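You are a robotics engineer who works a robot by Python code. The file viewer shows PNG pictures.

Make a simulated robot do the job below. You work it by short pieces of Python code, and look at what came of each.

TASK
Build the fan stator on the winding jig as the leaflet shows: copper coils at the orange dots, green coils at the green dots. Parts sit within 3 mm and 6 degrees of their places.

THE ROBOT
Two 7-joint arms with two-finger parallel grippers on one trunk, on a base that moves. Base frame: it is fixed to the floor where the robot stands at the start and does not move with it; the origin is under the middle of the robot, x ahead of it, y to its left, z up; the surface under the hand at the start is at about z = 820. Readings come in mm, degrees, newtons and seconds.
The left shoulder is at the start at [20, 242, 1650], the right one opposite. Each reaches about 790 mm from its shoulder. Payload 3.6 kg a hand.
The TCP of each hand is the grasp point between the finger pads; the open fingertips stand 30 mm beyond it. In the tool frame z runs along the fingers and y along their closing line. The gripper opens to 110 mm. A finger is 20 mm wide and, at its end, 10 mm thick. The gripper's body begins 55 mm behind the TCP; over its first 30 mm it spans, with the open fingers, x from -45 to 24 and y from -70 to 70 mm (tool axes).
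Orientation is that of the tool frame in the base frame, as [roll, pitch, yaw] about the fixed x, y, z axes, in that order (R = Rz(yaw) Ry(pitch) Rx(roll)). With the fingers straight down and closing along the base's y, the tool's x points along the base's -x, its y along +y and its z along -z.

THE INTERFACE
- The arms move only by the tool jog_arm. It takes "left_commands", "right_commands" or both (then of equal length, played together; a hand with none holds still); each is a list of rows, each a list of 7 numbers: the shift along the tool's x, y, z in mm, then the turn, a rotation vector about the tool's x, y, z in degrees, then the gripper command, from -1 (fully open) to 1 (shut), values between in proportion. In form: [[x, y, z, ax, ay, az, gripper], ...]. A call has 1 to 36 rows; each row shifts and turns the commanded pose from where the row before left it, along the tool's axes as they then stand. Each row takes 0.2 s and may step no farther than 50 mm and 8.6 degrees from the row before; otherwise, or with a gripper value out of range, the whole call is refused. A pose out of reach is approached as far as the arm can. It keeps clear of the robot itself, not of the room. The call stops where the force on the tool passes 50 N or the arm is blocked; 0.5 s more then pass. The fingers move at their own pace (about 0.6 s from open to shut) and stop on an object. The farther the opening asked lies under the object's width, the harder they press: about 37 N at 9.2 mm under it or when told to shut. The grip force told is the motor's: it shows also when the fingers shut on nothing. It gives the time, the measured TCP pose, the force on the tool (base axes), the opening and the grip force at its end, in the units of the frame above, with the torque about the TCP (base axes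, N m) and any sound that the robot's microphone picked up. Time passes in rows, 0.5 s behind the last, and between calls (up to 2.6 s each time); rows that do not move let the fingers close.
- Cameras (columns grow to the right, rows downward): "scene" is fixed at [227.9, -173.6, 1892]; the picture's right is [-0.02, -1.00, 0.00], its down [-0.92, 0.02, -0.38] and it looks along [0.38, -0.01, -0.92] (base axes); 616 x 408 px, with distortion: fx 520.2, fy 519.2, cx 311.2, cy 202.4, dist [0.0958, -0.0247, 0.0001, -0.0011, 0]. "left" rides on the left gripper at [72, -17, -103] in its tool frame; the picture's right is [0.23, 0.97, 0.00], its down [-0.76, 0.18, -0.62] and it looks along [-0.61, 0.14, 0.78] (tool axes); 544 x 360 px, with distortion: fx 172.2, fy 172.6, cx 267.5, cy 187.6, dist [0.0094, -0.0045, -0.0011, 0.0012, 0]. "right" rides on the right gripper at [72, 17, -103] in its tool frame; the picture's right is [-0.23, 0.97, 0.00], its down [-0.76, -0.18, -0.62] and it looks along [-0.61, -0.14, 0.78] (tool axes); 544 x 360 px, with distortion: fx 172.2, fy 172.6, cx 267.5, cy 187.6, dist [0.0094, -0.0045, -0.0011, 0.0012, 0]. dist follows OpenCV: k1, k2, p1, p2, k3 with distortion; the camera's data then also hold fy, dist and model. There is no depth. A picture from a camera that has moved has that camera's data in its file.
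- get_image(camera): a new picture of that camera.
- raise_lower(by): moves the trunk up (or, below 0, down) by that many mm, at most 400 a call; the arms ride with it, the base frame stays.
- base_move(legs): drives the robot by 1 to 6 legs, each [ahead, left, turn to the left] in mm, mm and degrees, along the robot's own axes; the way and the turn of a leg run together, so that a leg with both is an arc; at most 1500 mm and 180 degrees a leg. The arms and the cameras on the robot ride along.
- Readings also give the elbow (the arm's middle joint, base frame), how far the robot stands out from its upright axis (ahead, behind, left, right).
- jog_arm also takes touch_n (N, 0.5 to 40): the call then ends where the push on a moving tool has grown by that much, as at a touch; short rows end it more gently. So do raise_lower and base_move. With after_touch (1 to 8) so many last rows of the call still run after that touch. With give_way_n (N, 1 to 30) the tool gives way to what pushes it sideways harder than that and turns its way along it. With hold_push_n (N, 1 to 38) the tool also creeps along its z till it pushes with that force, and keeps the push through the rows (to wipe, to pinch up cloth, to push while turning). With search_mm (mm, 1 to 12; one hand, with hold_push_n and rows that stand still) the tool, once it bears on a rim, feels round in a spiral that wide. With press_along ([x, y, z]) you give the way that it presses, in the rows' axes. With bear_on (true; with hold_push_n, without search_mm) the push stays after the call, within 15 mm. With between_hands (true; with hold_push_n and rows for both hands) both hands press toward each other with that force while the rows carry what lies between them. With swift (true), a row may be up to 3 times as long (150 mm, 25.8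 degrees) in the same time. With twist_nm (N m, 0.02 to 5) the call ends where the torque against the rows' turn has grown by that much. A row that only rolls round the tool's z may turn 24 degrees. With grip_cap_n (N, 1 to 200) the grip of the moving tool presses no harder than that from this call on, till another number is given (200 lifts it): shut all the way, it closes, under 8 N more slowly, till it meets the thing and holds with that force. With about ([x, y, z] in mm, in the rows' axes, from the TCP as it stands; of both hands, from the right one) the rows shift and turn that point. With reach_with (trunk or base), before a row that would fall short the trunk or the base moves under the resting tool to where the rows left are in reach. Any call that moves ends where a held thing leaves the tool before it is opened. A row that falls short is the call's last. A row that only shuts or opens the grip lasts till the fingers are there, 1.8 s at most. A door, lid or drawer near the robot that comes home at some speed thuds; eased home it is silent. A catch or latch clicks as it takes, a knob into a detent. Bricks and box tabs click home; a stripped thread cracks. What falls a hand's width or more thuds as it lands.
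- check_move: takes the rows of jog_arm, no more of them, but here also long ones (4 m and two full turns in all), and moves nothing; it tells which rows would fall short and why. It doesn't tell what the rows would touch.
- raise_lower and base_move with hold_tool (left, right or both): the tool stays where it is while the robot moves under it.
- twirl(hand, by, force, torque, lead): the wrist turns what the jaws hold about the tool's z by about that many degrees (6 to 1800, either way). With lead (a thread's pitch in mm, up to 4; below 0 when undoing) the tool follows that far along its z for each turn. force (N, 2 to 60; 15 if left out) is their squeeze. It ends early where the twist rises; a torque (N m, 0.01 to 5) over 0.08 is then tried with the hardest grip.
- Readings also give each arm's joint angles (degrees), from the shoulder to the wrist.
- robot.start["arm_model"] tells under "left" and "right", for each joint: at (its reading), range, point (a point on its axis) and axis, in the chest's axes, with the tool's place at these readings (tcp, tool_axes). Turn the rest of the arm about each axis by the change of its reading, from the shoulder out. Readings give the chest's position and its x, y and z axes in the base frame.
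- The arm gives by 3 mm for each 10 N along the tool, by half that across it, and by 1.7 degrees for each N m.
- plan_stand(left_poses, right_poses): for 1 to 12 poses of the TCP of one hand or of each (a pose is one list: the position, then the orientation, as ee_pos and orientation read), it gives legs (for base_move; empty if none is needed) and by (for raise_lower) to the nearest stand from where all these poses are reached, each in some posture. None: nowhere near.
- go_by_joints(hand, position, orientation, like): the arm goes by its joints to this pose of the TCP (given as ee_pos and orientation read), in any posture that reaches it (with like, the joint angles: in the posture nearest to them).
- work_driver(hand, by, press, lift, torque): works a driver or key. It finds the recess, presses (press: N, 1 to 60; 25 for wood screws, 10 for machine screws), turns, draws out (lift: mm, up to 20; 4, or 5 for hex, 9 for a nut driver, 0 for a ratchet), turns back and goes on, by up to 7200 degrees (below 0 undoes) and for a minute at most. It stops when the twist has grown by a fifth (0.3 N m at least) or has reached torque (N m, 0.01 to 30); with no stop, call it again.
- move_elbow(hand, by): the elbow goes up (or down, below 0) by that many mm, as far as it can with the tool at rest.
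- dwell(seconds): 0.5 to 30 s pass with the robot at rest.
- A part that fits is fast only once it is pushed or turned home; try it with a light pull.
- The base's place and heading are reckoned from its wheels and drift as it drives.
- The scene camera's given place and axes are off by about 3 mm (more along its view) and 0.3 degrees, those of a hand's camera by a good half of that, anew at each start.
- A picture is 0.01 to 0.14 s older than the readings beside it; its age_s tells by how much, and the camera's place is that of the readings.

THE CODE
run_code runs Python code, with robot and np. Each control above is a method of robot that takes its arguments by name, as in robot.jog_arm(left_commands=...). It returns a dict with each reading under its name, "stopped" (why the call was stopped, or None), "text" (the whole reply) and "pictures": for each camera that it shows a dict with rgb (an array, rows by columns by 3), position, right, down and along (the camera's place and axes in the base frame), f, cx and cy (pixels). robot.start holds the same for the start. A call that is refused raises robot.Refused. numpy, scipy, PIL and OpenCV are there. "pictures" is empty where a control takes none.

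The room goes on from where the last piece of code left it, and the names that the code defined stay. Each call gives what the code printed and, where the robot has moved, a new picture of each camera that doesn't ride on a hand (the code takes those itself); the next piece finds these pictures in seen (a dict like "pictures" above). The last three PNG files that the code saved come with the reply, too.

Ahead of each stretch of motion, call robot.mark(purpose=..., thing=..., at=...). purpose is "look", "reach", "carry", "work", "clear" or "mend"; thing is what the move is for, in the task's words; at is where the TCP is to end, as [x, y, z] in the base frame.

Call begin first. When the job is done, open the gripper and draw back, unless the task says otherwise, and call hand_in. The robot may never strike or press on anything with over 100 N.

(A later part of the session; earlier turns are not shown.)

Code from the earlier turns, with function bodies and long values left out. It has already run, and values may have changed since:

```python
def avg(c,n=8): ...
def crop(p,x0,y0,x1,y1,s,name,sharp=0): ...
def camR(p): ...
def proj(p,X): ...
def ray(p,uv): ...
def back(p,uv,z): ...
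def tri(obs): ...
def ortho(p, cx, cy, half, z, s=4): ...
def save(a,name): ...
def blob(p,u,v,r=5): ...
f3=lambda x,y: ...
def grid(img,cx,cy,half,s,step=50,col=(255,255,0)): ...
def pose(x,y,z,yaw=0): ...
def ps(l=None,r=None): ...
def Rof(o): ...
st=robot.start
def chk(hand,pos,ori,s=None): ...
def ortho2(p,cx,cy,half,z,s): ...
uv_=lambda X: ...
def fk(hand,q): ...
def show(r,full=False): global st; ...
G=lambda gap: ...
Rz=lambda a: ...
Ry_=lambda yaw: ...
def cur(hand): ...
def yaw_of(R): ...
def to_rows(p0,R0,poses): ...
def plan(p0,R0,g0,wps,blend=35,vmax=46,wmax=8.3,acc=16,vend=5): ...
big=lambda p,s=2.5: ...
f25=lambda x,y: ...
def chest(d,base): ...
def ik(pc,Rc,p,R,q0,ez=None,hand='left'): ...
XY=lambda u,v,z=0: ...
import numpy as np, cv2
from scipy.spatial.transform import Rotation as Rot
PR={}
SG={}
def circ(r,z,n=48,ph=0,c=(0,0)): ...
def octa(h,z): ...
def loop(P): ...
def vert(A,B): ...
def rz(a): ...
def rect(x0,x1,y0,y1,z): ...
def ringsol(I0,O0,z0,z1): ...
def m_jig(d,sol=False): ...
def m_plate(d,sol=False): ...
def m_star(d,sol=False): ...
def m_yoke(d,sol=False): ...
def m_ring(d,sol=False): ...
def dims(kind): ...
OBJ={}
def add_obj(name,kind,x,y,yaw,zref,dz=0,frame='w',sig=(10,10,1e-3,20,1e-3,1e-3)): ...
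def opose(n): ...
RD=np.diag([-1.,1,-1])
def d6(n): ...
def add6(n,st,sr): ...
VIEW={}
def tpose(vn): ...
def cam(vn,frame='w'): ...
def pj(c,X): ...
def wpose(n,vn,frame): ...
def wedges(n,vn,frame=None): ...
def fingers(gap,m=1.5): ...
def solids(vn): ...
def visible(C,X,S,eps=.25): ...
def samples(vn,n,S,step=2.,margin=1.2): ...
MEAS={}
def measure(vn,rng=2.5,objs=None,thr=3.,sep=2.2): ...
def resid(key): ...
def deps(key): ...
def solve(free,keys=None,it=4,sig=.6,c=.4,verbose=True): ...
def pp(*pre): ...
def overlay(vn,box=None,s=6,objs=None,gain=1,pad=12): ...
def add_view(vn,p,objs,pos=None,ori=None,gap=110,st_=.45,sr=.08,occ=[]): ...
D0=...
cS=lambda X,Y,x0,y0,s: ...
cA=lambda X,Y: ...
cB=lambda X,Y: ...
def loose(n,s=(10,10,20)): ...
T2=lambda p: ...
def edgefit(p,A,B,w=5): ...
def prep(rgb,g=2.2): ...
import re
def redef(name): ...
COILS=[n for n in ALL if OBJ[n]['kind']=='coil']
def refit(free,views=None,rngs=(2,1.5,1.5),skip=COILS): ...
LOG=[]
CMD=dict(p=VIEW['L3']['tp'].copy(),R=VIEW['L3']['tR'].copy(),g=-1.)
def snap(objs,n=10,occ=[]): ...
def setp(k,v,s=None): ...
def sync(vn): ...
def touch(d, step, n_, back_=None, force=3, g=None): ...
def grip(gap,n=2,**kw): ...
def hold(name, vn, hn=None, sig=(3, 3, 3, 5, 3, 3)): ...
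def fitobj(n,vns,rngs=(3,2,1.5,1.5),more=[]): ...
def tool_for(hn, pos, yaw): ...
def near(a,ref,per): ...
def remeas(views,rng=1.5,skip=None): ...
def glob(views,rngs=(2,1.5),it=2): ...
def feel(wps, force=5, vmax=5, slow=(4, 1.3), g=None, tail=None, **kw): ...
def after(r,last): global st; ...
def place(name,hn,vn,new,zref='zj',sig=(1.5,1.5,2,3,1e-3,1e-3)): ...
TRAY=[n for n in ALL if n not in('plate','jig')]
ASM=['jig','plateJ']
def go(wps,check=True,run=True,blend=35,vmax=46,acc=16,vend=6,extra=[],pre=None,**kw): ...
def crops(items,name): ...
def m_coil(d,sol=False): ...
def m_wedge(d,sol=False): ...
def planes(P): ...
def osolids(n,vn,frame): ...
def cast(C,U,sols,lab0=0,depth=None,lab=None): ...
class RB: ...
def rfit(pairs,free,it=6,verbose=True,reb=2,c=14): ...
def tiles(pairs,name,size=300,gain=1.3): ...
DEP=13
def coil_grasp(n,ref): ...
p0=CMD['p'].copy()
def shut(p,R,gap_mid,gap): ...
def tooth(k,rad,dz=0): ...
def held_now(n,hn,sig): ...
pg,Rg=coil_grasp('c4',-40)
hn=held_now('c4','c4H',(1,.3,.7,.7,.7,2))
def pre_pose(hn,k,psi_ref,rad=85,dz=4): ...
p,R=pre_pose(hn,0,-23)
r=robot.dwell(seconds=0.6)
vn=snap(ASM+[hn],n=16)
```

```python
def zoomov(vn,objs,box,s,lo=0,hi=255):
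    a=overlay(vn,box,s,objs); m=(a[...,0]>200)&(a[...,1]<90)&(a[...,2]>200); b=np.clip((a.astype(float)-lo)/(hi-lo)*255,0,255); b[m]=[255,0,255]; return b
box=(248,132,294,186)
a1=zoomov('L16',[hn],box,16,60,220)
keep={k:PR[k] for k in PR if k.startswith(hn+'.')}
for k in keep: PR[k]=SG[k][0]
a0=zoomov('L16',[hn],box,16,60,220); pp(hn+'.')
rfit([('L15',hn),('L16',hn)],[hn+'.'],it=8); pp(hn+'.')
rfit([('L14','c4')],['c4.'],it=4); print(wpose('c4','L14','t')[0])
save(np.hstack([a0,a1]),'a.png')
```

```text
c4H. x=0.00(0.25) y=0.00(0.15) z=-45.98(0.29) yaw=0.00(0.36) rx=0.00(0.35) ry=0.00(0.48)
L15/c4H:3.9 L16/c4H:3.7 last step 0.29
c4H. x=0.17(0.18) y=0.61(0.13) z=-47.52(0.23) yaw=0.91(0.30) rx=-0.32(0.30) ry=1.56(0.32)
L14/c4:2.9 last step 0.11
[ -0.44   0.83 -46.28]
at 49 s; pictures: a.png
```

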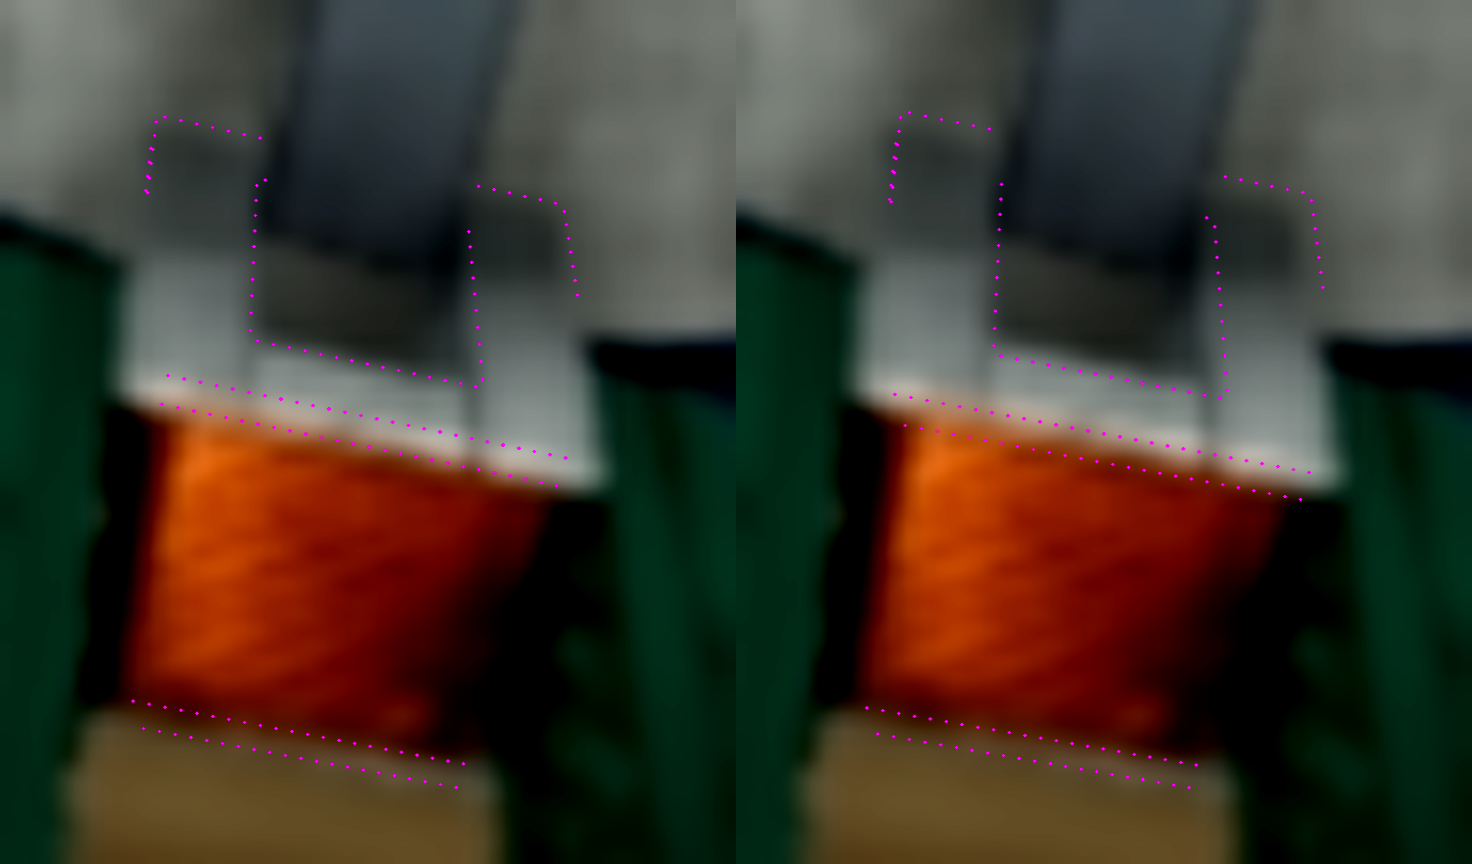

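```python
for k,v in dict(x=0,y=0,z=-47.3,yaw=0,rx=0,ry=0).items(): PR[hn+'.'+k]=v
def slide(hn,k,vn,force=6,over=2.0,dz=0):
    sync(vn); psi=yaw_of(CMD['R']); X,_=wpose(hn,vn,'w'); t,_=opose('starJ'); rad=np.linalg.norm((X-t)[:2]); print('coil at radius',rad)
    p1,R=pre_pose(hn,k,psi,max(min(rad,83),81.3),dz); p2,_=pre_pose(hn,k,psi,80,dz); p3,_=pre_pose(hn,k,psi,53.2-over,dz)
    return feel([(p1,R),(p2,R),(p3,R)],force=force,vmax=4,slow=(5,1.3))
def rel_tooth(hn,k,vn):
    X,R=wpose(hn,vn,'w'); T,th=tooth(k,0); return rz(-th)@(X-T), near(np.degrees(np.arctan2(R[1,0],R[0,0]))-th,0,180)
def look_jig(extra=[],free=['starJ.x','starJ.y','starJ.yaw'],n=10):
    vn=snap(ASM+extra,n=n); remeas([vn],3); solve(['d'+vn],verbose=False); remeas([vn],2); solve(['d'+vn],verbose=False); return vn
r=slide(hn,0,'L16')
vn=look_jig([hn]); print(rel_tooth(hn,0,vn)); save(overlay(vn,box=(170,60,370,220),s=8),'a.png')
```

```text
coil at radius 82.00992918394978
t 52.1 pos [ 485.6 -354.5  895.6] yaw -23.60 tilt [-0.17 -0.14] err [ 1.67 -0.18  0.68] F [0.7, 0.4, -3.5] T [0.0, -0.06, 0.01] gap 22.9 22.0 
   q [90.0, 11.1, -107.1, 76.9, 111.9, -83.7, 112.8] elb [561.8, -91.2, 1181.6] chest [137.3, -51.7, 1227.9]
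L17 tp-cmd [ 2.59 -0.07  0.23] raw [  70.41  -17.95 -102.32] [-32.65 -25.84  73.8 ]
(array([53.65, -0.25,  0.44]), np.float64(-0.026269425419894077))
at 52 s; pictures: scene, a.png
```

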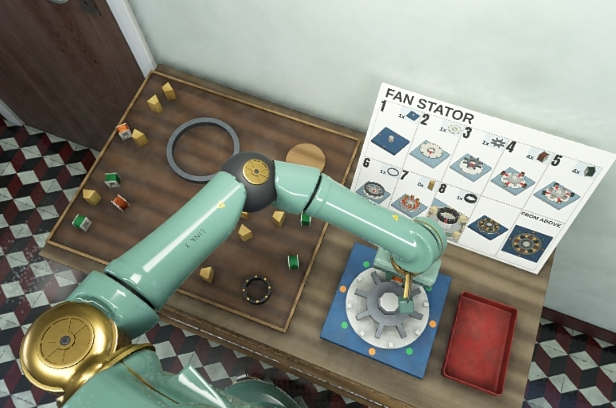

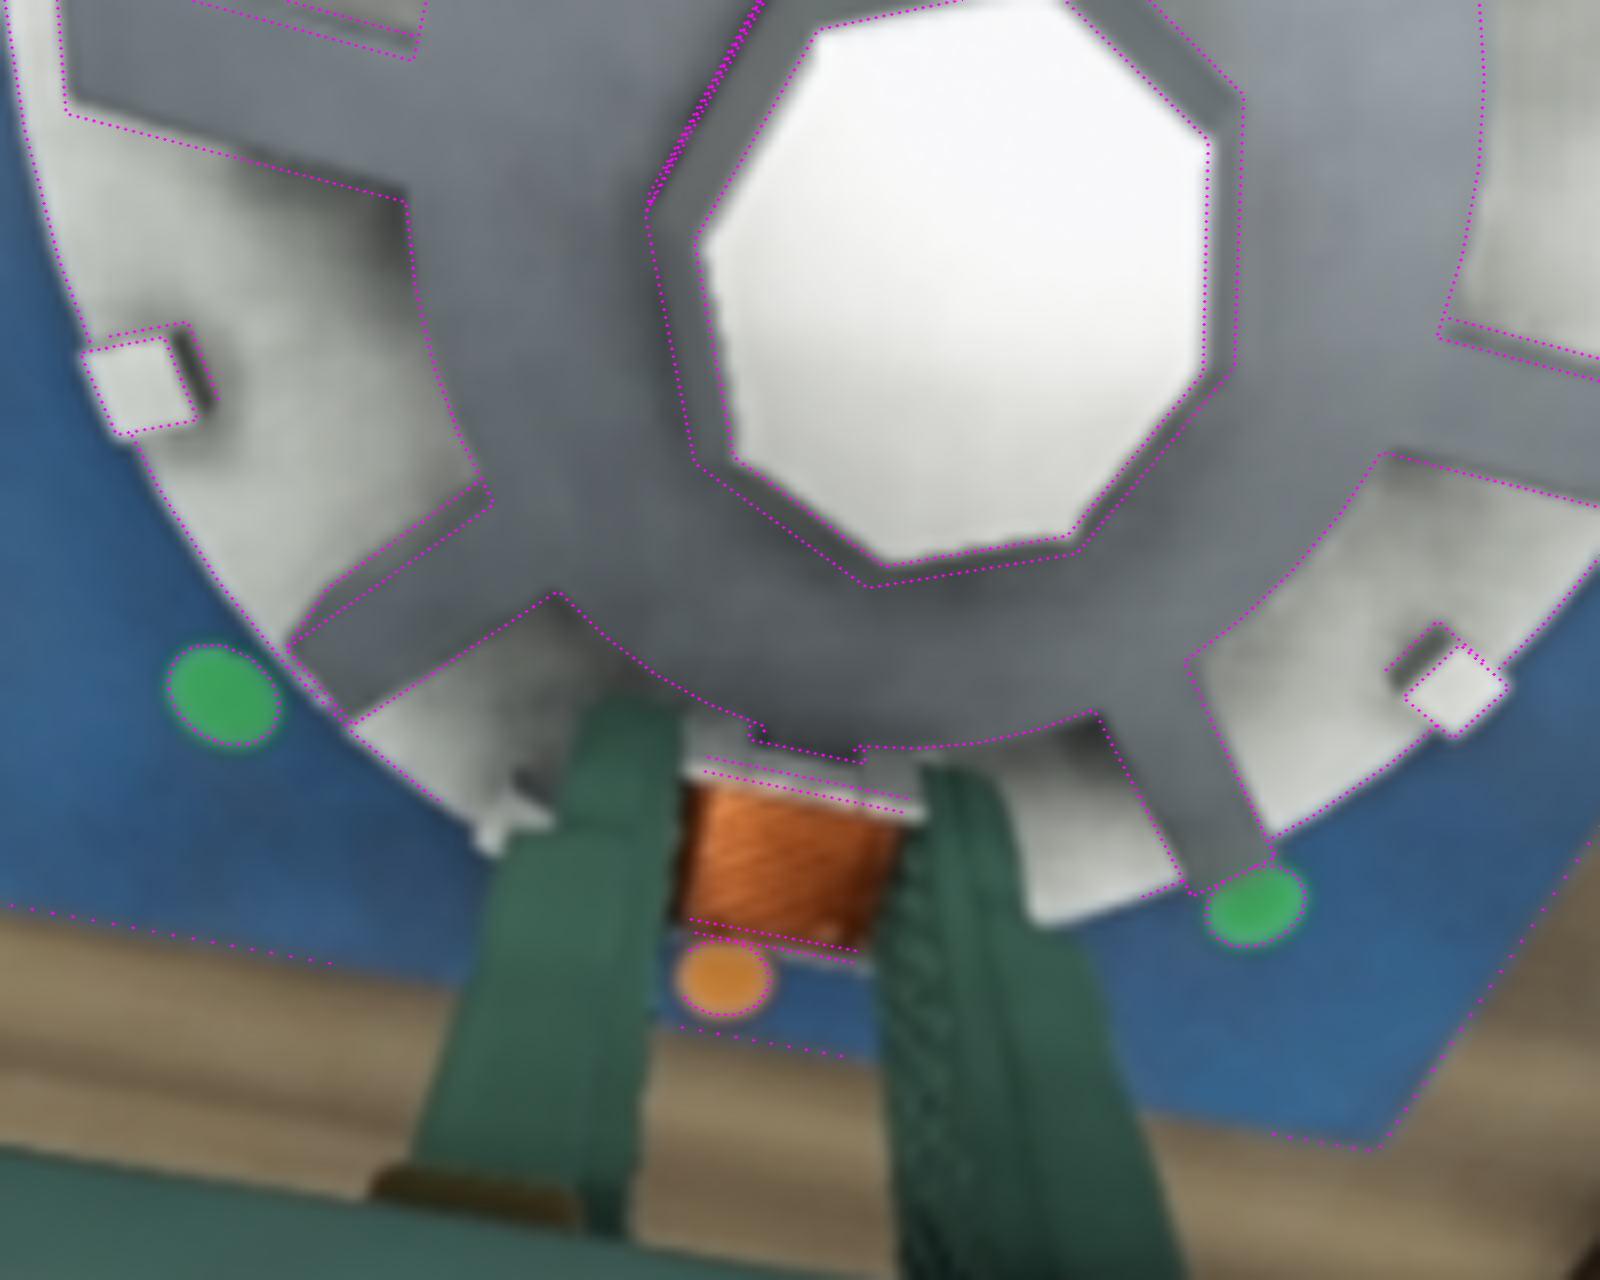

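```python
print(st['text'])
def relink(old,new,sig=None):
    # a fresh copy of a part that may have moved; older views keep the old one
    o=OBJ[old]; add_obj(new,o['kind'],PR[old+'.x'],PR[old+'.y'],PR[old+'.yaw'],o['zref'],dz=PR[old+'.z'],frame=o['frame'],sig=sig); return new
def renew(vn,base,sig):
    old=[n for n in VIEW[vn]['objs'] if n.startswith(base)][0]; new=relink(old,base+vn,sig); VIEW[vn]['objs'][VIEW[vn]['objs'].index(old)]=new; MEAS.pop((vn,old),None)
    if old in ASM: ASM[ASM.index(old)]=new
    return new
sn=renew('L17','starJ',(.5,.5,.15,1.5,1e-3,1e-3))
for rng in(2.5,1.5,1.5): remeas(['L17'],rng); solve(['dL17',sn+'.'],verbose=False)
pp(sn+'.','starJ.'); print(tpose('L17')[0])
h2=renew('L17',hn,(2,.3,.7,.7,.5,4)); rfit([('L17',h2)],[h2+'.'],it=8); pp(h2+'.')
STAR=[sn]
def tooth(k,rad,dz=0):
    t,_=opose(STAR[0]); th=PR[STAR[0]+'.yaw']+45*k
    return t+rz(th)@[rad,0,PR['star:h']/2-PR['coil:h']/2+dz],th
print(rel_tooth(h2,0,'L17'))
save(np.hstack([zoomov('L17',[h2,sn],(248,132,294,190),16,20,220),np.clip(cv2.resize(VIEW['L17']['p']['rgb'][132:190,248:294],None,fx=16,fy=16,interpolation=cv2.INTER_CUBIC)*1.3,0,255)]),'a.png')
```

```text
time: 52.1
left_ee_pos: [485.6, -354.5, 895.6]
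left_orientation: [-179.8, -0.1, 156.4]
left_wrist_force: [0.7, 0.4, -3.5]
left_wrist_torque: [0.0, -0.06, 0.01]
left_finger_gap: 22.9
left_grasp_force: 22.0
left_joint angles: [90.0, 11.1, -107.1, 76.9, 111.9, -83.7, 112.8]
left_elbow: [561.8, -91.2, 1181.6]
right_ee_pos: [-7.3, -335.3, 609.2]
right_orientation: [180.0, -0.1, 134.7]
right_wrist_force: [0.7, -0.2, -0.7]
right_wrist_torque: [0.01, 0.0, 0.03]
right_finger_gap: 109.9
right_grasp_force: 0.0
right_joint angles: [-29.8, 17.8, -6.3, 98.2, 31.4, -70.5, 29.3]
right_elbow: [-196.5, -189.7, 970.7]
left joints allow a turn about the tool's z of: [290.0, -80.0]
trunk travel left (down, up): [-340.0, 423.0]
robot x, y, heading: [108.8, -22.6, -45.3]
stands out: [556.0, 298.0, 346.0, 396.0]
chest position: [137.3, -51.7, 1227.9]
chest axes: [[0.6995, -0.7056, -0.1136], [0.7102, 0.704, 0.0001], [0.0799, -0.0808, 0.9935]]
starJL17. x=436.51(0.05) y=-333.40(0.06) z=11.28(0.10) yaw=-23.94(0.04)
starJ. x=436.99(0.25) y=-333.87(0.31) z=10.89(0.22) yaw=-23.54(0.06)
[ 485.99 -355.48  895.39]
L17/c4HL17:5.8 last step 0.23
c4HL17. x=0.42(0.31) y=0.65(0.16) z=-47.31(0.30) yaw=0.54(0.34) rx=-0.06(0.34) ry=0.82(0.51)
(array([54.57,  0.45,  0.08]), np.float64(0.8244323476861162))
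at 52 s; pictures: a.png
```

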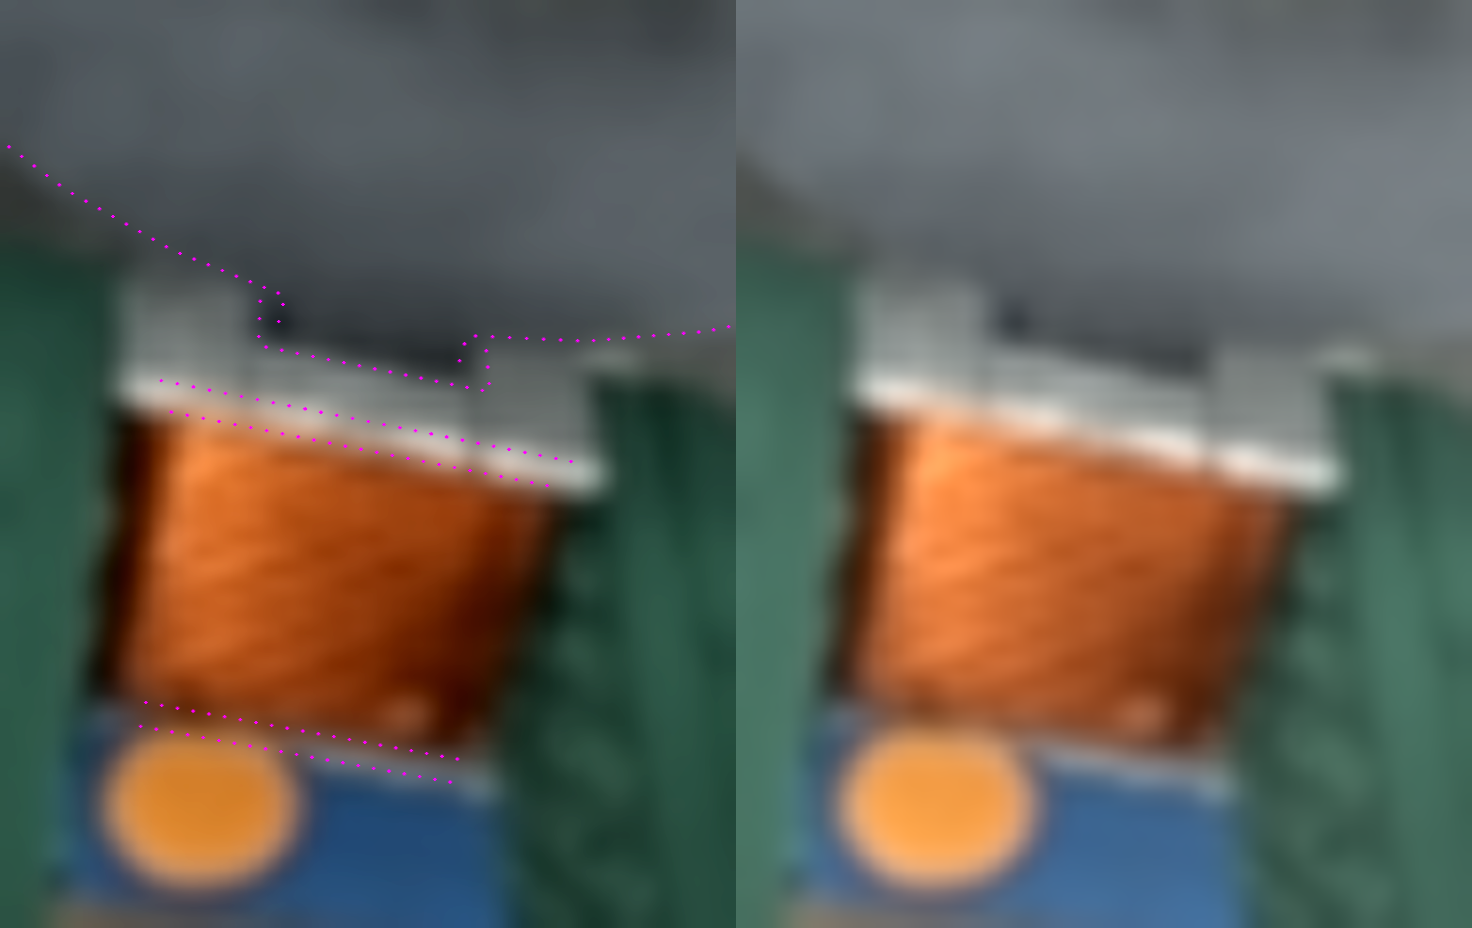

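```python
for k,v in dict(x=0,y=0,z=-46.3,yaw=0,rx=0,ry=0).items(): PR[h2+'.'+k]=v
sync('L17'); T,th=tooth(0,0); er=rz(th)[:,0]
r=feel([(CMD['p']-3*er+[0,0,-.8],CMD['R'])],force=4,slow=(5,1.1))
vn=look_jig([h2]); sn=renew(vn,'starJ',(.5,.5,.3,1.5,1e-3,1e-3)); STAR[0]=sn
for rng in(2,1.5): remeas([vn],rng); solve(['d'+vn,sn+'.'],verbose=False)
pp(sn+'.'); print(tpose(vn)[0],rel_tooth(h2,0,vn)); save(zoomov(vn,[h2,sn],(228,112,314,200),12,20,220),'a.png')
```

```text
t 53.5 pos [ 484.6 -355.   894.5] yaw -23.60 tilt [ 0.27 -0.12] err [ 1.36 -0.73 -0.09] F [2.0, 0.4, -4.5] T [0.0, -0.13, -0.01] gap 22.9 22.1 
   q [90.0, 10.8, -107.4, 77.1, 111.6, -83.8, 113.5] elb [558.4, -94.6, 1181.0] chest [137.7, -51.6, 1227.9] stopped in row 3 (left hand): the force on the tool changed by as much as was asked; the commanded pose now li
L18 tp-cmd [-0.12  0.07 -0.4 ] raw [  72.18  -18.89 -102.48] [-32.62 -25.72  73.85]
starJL18. x=436.26(0.05) y=-333.40(0.06) z=11.37(0.12) yaw=-24.02(0.04)
[ 484.67 -355.23  894.47] (array([53.33, -0.08,  0.08]), np.float64(0.4073664352139481))
at 54 s; pictures: scene, a.png
```

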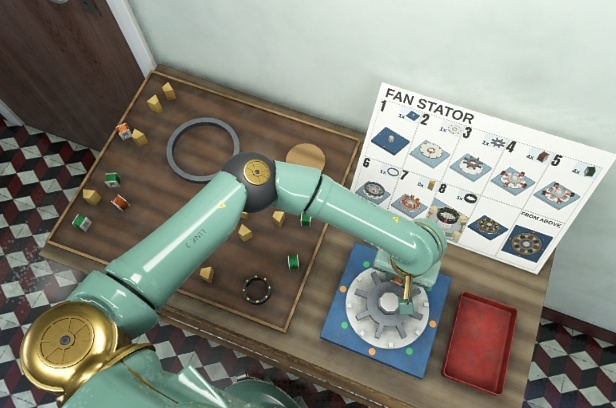

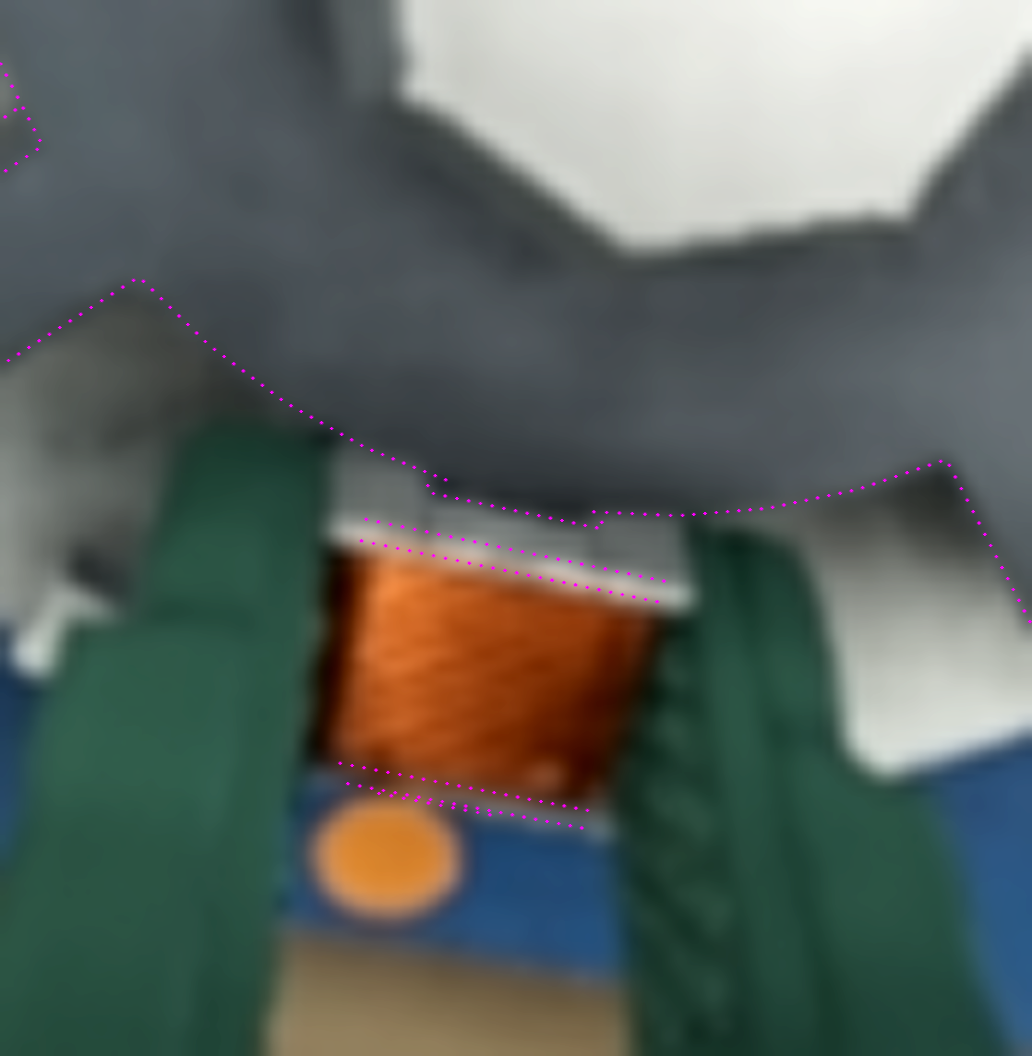

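```python
def after(r,last):
    global st
    st=r; p,R=cur('left'); odd=[l[:90] for l in r['text'].split('\n') if not re.match(r'(time|left_|right_|trunk travel|robot x|stands out|chest |left joints allow)',l)]
    if 'out of reach' in r['text']: CMD.update(p=p,R=R,g=last[2])
    elif r['stopped']: CMD.update(p=p,R=last[1] if Rot.from_matrix(R.T@last[1]).magnitude()<.02 else R,g=last[2])
    else: CMD.update(p=last[0].copy(),R=last[1],g=last[2])
    LOG.append((r['time'],last[0],p))
    print('t',r['time'],'pos',p,'yaw %.2f'%yaw_of(R),'tilt',R[:2,2]*57.3,'err',p-last[0],'F',r['left_wrist_force'],'T',r['left_wrist_torque'],'gap',r['left_finger_gap'],r['left_grasp_force'],'q',np.round(r['left_joint angles']).astype(int).tolist(),*odd)
def syncp(vn): CMD['p']=tpose(vn)[0].copy()
def seat_coil(name,k,rad=53.3):
    X,th=tooth(k,rad); add_obj(name,'coil',X[0],X[1],th,'zj',dz=3.6,sig=(1.5,1.5,.7,2,1e-3,1e-3)); ASM.append(name)
seat_coil('K0',0)
def locate(vn,rngs=(3,2,1.5)):
    for rng in rngs: remeas([vn],rng); solve(['d'+vn],verbose=False,it=3,c=max(.4,rng/4))
def reach_coil(n,ref,mid=[],gap=46,open_=29,dyaw=None,lift=50,run=True):
    pg,Rg=coil_grasp(n,ref); p0=CMD['p'].copy(); d=(p0-pg)[:2]; d=d/np.linalg.norm(d)
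    W=[(p0+[0,0,lift],None,G(open_))]+mid+[(pg+[*(22*d),62],Rg,G(gap),dyaw),(pg+[0,0,35],Rg,G(gap)),(pg,Rg,None)]
    r=go(W,blend=[25]+[80]*len(mid)+[40,12],pre=G(open_),vend=4,run=run)
    if not r: return None
    vn=snap(TRAY+ASM); locate(vn); loose(n,(2,2,3)); rfit([(vn,n)],[n+'.'],it=4); t,R=wpose(n,vn,'t'); print('in hand',t,near(np.degrees(np.arctan2(R[1,0],R[0,0])),0,180),'arm err',tpose(vn)[0]-CMD['p'],{o:len(MEAS[(vn,o)]['t']) for o in VIEW[vn]['objs'] if (vn,o) in MEAS})
    save(overlay(vn,box=(0,0,544,250),s=3),'a.png'); return vn
syncp('L18')
robot.mark(purpose='reach',thing='copper coil 2 (step 4), after letting go of the first',at=[round(float(x),1) for x in coil_grasp('c3',0)[0]])
vn=reach_coil('c3',0)
def scene_check(s=8,name='b.png',box=(335,250,445,360)):
    NS[0]+=1; sn='S%d'%NS[0]; add_view(sn,avg('scene',4),ASM); a=overlay(sn,box,s); b=cv2.resize(VIEW[sn]['p']['rgb'][box[1]:box[3],box[0]:box[2]],a.shape[1::-1],interpolation=cv2.INTER_CUBIC); save(np.hstack([a,b]),name); return sn
NS=[2]; scene_check(7)
```

```text
t 56.9 pos [701.9 -37.5 876.7] yaw 16.80 tilt [-0.47  0.17] err [-0.45  0.49  1.82] F [-0.1, 0.2, -0.6] T [-0.02, 0.01, 0.02] gap 45.9 0.0 q [91, 68, -113, 98, 105, -74, 114]
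L19 tp-cmd [-1.25  0.01  0.58] raw [  73.73  -19.21 -100.79] [-32.43 -25.89  73.63]
L19/c3:4.3 last step 0.04
in hand [  0.81   0.46 -48.3 ] -0.233369226823113 arm err [-0.8  -0.29  1.43] {'w4': 13, 'w5': 91, 'w6': 14, 'w7': 67, 'yoke': 14}
at 57 s; pictures: scene, a.png, b.png
```

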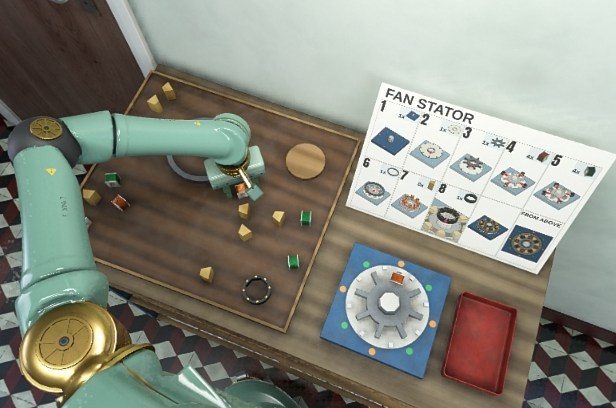

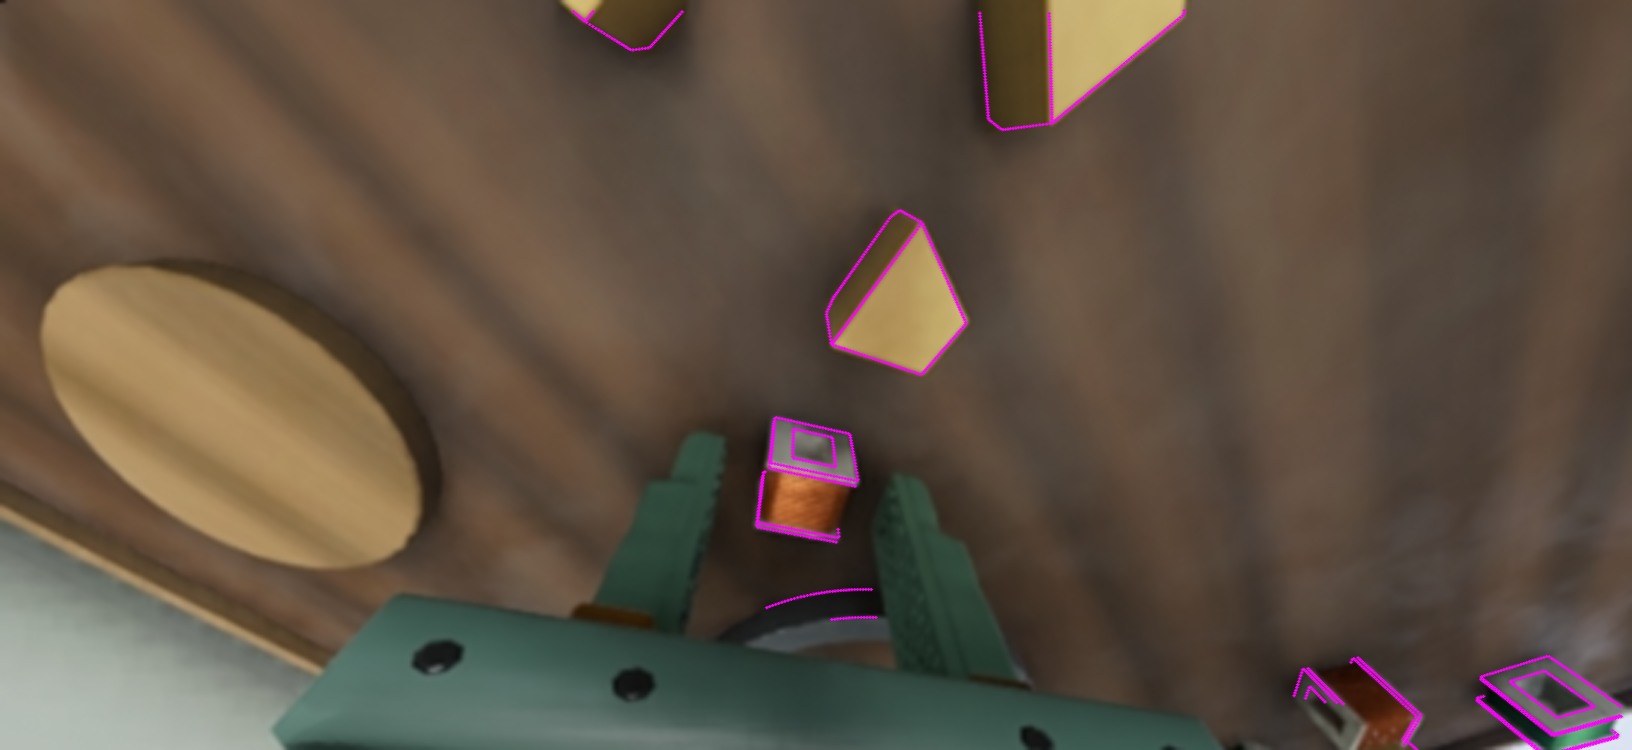

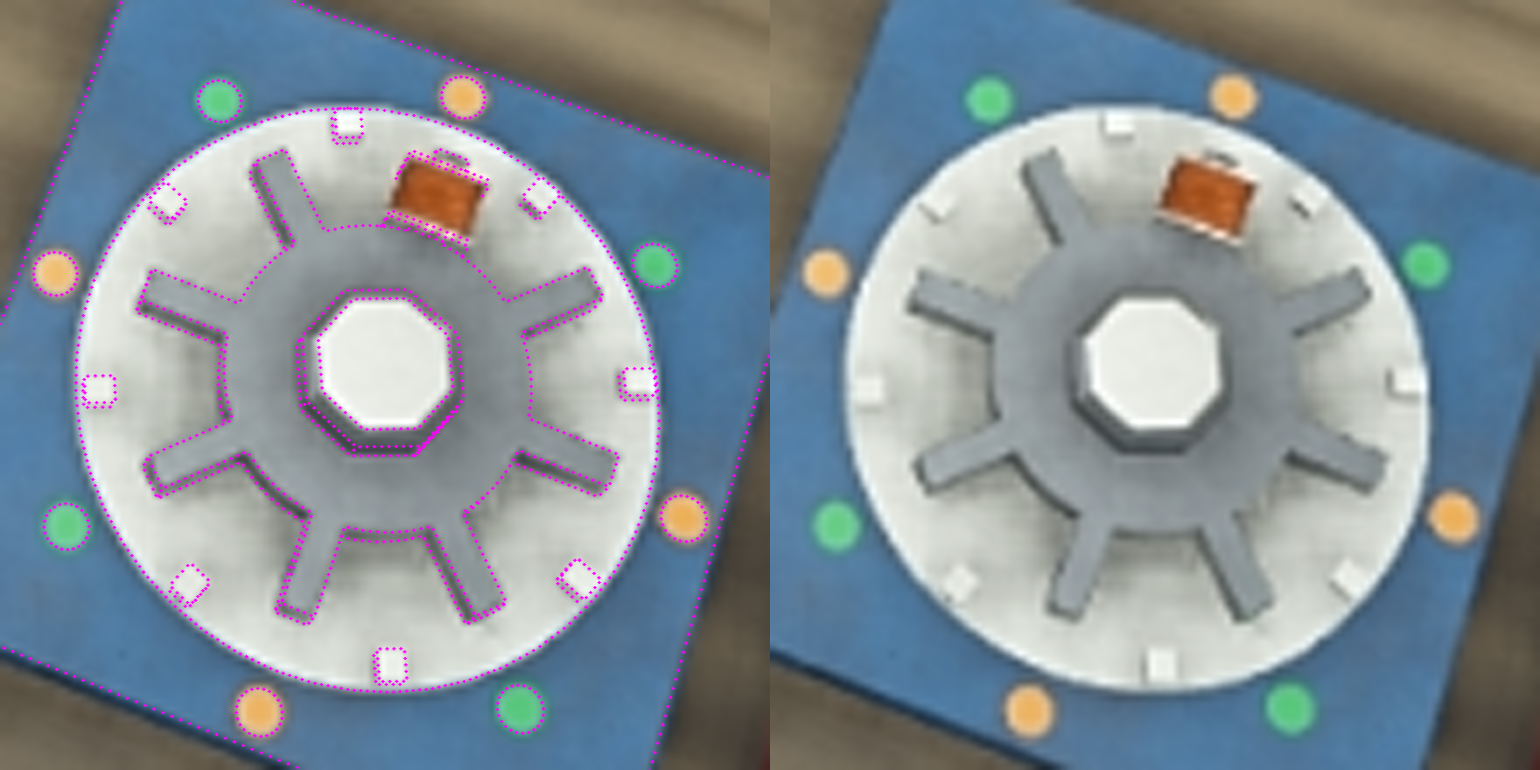

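```python
def grip_coil(n,vn,xoff=0,gap=17):
    syncp(vn); pg,Rg=coil_grasp(n,yaw_of(CMD['R'])); pg=pg+Rg@RD@[xoff,0,0]
    r=shut(pg,Rg,38,gap)
    TRAY.remove(n); v2=snap(TRAY+ASM,n=12); locate(v2); hn=hold(n,v2,sig=(1,.25,.4,.5,.4,.5)); t=opose(hn)[0]
    setp(hn+'.y',0); setp(hn+'.yaw',near(0,PR[hn+'.yaw'],180)); VIEW[v2]['objs'].append(hn); rfit([(v2,hn)],[hn+'.x',hn+'.z'],it=5,verbose=False); print('prior',t); pp(hn+'.'); syncp(v2)
    return hn
def carry_coil(hn,k,psi,mid=[],rad=88,dz=5,dyaw=None,run=True,lift=58):
    p,R=pre_pose(hn,k,psi,rad,dz); d=(CMD['p']-p)[:2]; d/=np.linalg.norm(d)
    W=[(CMD['p']+[0,0,lift],None,None)]+mid+[([*(p[:2]+12*d),945],R,None,dyaw),(p+[0,0,24],R,None),(p,R,None)]
    r=go(W,blend=[22]+[80]*len(mid)+[25,8],vend=3,run=run,extra=[[0,0,0,0,0,0,CMD['g']]])
    if not r: return None
    vn=snap(ASM+[hn],n=12); locate(vn); sn=renew(vn,'starJ',(.4,.4,.3,1.,1e-3,1e-3)); STAR[0]=sn; setp(sn+'.z',ZS[0],.3)
    for rng in(2,1.5): remeas([vn],rng); solve(['d'+vn,sn+'.'],verbose=False)
    pp(sn+'.'); print('arm err',tpose(vn)[0]-CMD['p'],'rel',rel_tooth(hn,k,vn),{o:len(MEAS[(vn,o)]['t']) for o in VIEW[vn]['objs'] if (vn,o) in MEAS})
    save(overlay(vn,box=(110,0,430,220),s=5),'a.png'); return vn
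ZS=[10.6]
hn=grip_coil('c3','L19')
robot.mark(purpose='carry',thing='copper coil onto the tooth at the near orange dot',at=[round(float(x),1) for x in pre_pose(hn,4,-23,53.4,0)[0]])
assert 20<st['left_finger_gap']<26
vn=carry_coil(hn,4,-23)
```

```text
t 58.1 pos [701.4 -36.2 875.8] yaw 16.80 tilt [-0.47  0.17] err [-0.38  1.32  0.92] F [-0.7, 0.2, 4.1] T [0.04, 0.02, 0.02] gap 23.0 21.8 q [93, 68, -116, 98, 105, -73, 114]
L20 tp-cmd [-1.27  1.09 -0.03] raw [  73.71  -18.79 -101.39] [-32.53 -25.77  73.75]
prior [  0.84   0.21 -47.11]
c3H. x=0.13(0.13) y=0.00(0.00) z=-46.69(0.19) yaw=0.00(0.00) rx=0.00(0.00) ry=0.00(0.00)
t 61.2 pos [ 357.9 -294.2  897.3] yaw -24.00 tilt [-0.31  0.03] err [ 2.14  3.33 -2.49] F [-0.1, -0.8, 0.0] T [-0.05, -0.01, 0.01] gap 23.0 22.2 q [92, 8, -111, 102, 104, -83, 141]
L21 tp-cmd [ 1.37  3.23 -2.2 ] raw [  73.35  -19.57 -103.78] [-32.58 -25.94  73.81]
starJL21. x=436.51(0.24) y=-333.56(0.27) z=10.72(0.26) yaw=-23.95(0.35)
arm err [ 1.75  2.02 -2.45] rel (array([87.71, -2.63,  3.2 ]), np.float64(-0.12847884620074979)) {'jig': 179, 'plateJ': 39, 'starJL21': 31}
at 61 s; pictures: scene, a.png
```

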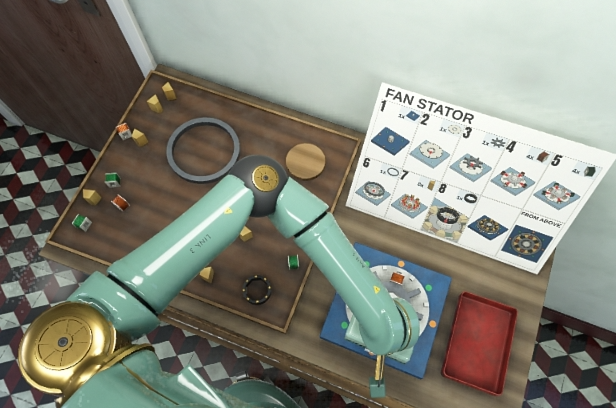

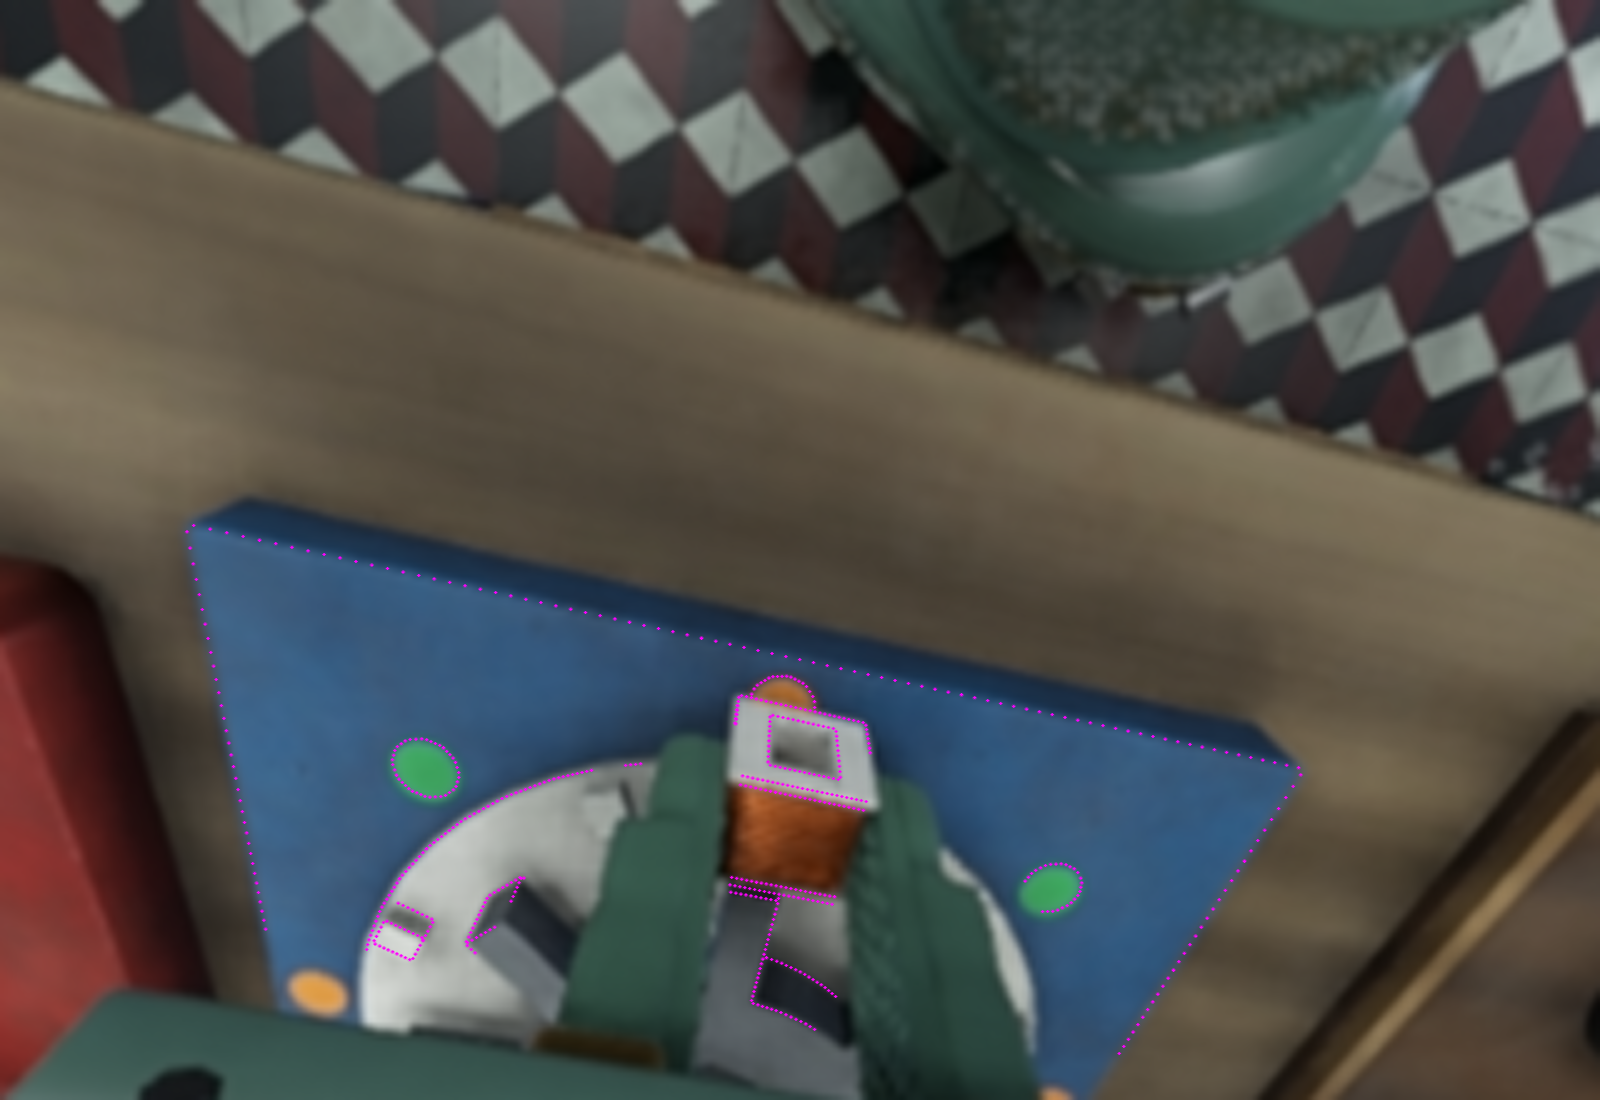

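```python
def fingers(gap,m=1.2):
    out=[]
    for s in(-1,1):
        g=gap/2-m*.6
        out.append(np.array([[x,s*y,z] for x in(-10-m*.7,10+m*.7) for y,z in((g,-30-m),(g+8.5+m*1.6,-30-m),(g+10+m*1.6,-5),(g,-5))],float))
        out.append(np.array([[x,s*y,z] for x in(-10-m*.7,10+m*.7) for y,z in((g,-10),(g+15+m*1.6,-10),(g+17+m*1.6,60),(g,60))],float))
    out.append(np.r_[rect(-25,46,-75,75,54),rect(-25,46,-75,75,95)])
    return out
def slide(hn,k,vn,force=6,over=3.5,zb=3.35):
    sync(vn); psi=yaw_of(CMD['R']); dz=PR['zj']+zb-tooth(k,0)[0][2]
    p1,R=pre_pose(hn,k,psi,84,dz); p2,_=pre_pose(hn,k,psi,80.5,dz); p3,_=pre_pose(hn,k,psi,53.2-over,dz)
    r=feel([(p1,R),(p2,R),(p3,R)],force=force,vmax=4,slow=(5,1.3))
    vn=snap(ASM+[hn],n=12); locate(vn); sn=renew(vn,'starJ',(.4,.4,.3,1.,1e-3,1e-3)); STAR[0]=sn
    for rng in(2,1.5): remeas([vn],rng); solve(['d'+vn,sn+'.'],verbose=False)
    pp(sn+'.'); print('rel',rel_tooth(hn,k,vn)); save(overlay(vn,box=(170,70,370,215),s=8),'a.png'); return vn
vn=slide(hn,4,'L21')
```

```text
t 64.2 pos [ 389.2 -314.2  894.9] yaw -23.90 tilt [-0.06  0.36] err [-1.76 -0.86  1.12] F [-2.5, 2.7, -4.3] T [0.12, 0.17, 0.03] gap 23.0 22.8 q [91, 9, -110, 95, 106, -83, 134]
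L22 tp-cmd [-2.26 -0.63  1.  ] raw [  73.02  -18.64 -103.04] [-32.42 -25.9   73.83]
starJL22. x=436.51(0.14) y=-333.80(0.14) z=10.79(0.19) yaw=-23.02(0.12)
rel (array([51.86,  0.08,  0.07]), np.float64(-0.9084794421918332))
at 64 s; pictures: scene, a.png
```

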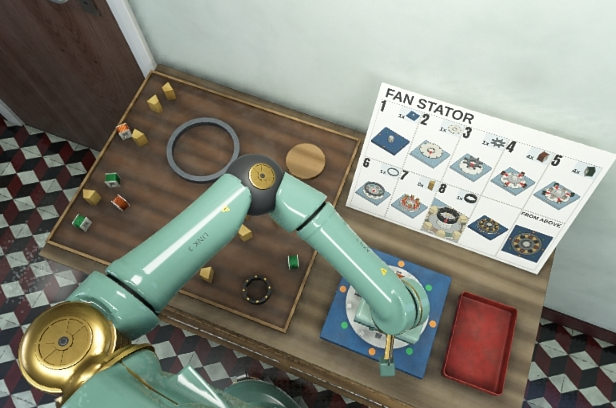

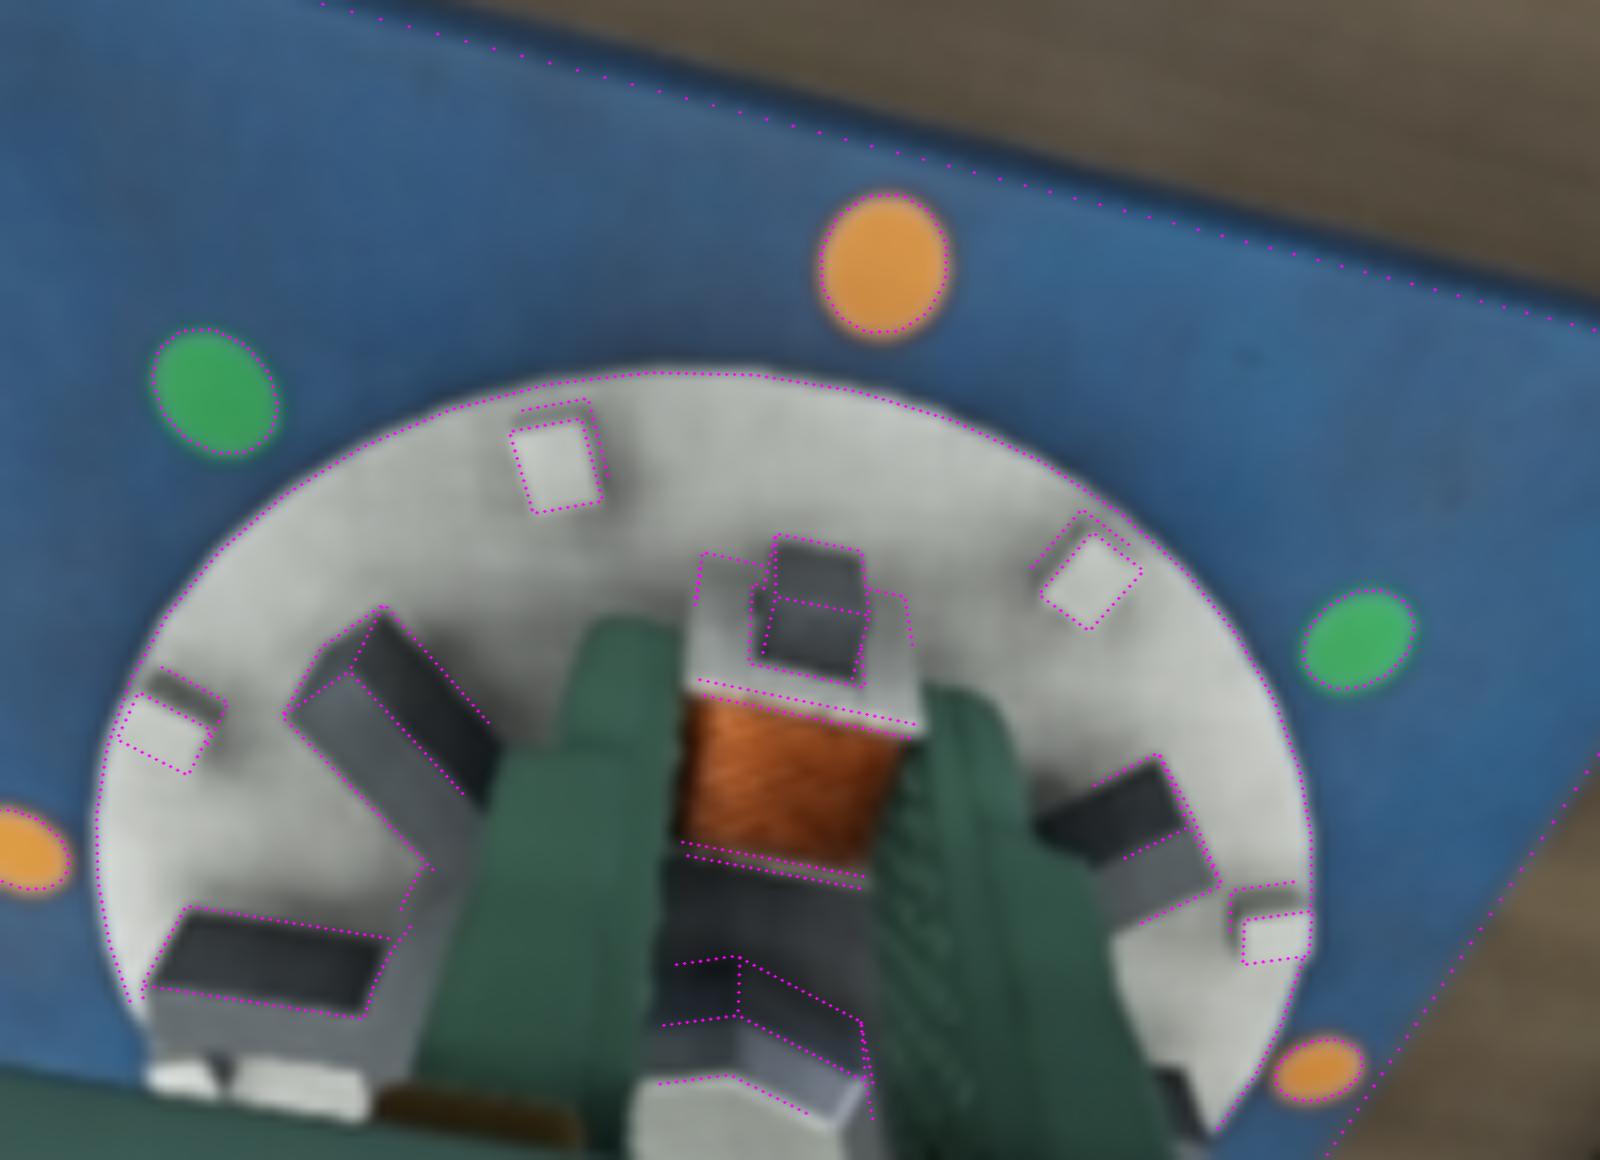

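```python
seat_coil('K4',4); syncp('L22')
robot.mark(purpose='reach',thing='copper coil 3 (step 4), after letting go of the second',at=[round(float(x),1) for x in coil_grasp('c2',-30)[0]])
vn=reach_coil('c2',-30,mid=[(XY(575,170,945),Ry_(-32),G(40))]); scene_check(7)
```

```text
t 70.0 pos [682.6 221.3 877.3] yaw -39.40 tilt [ 0.08 -0.06] err [1.18 0.5  2.42] F [-1.2, -0.4, 0.6] T [0.0, 0.0, 0.03] gap 46.2 0.0 q [100, 110, -123, 105, 101, -74, 25]
L23 tp-cmd [1.23 0.23 1.96] raw [  71.54  -19.18 -102.33] [-32.56 -25.86  73.73]
L23/c2:2.9 last step 0.04
in hand [ -1.98  -0.77 -48.85] -0.24469519402106588 arm err [ 1.49 -0.07  1.98] {'w4': 99, 'w6': 4, 'w7': 37}
at 70 s; pictures: scene, a.png, b.png
```

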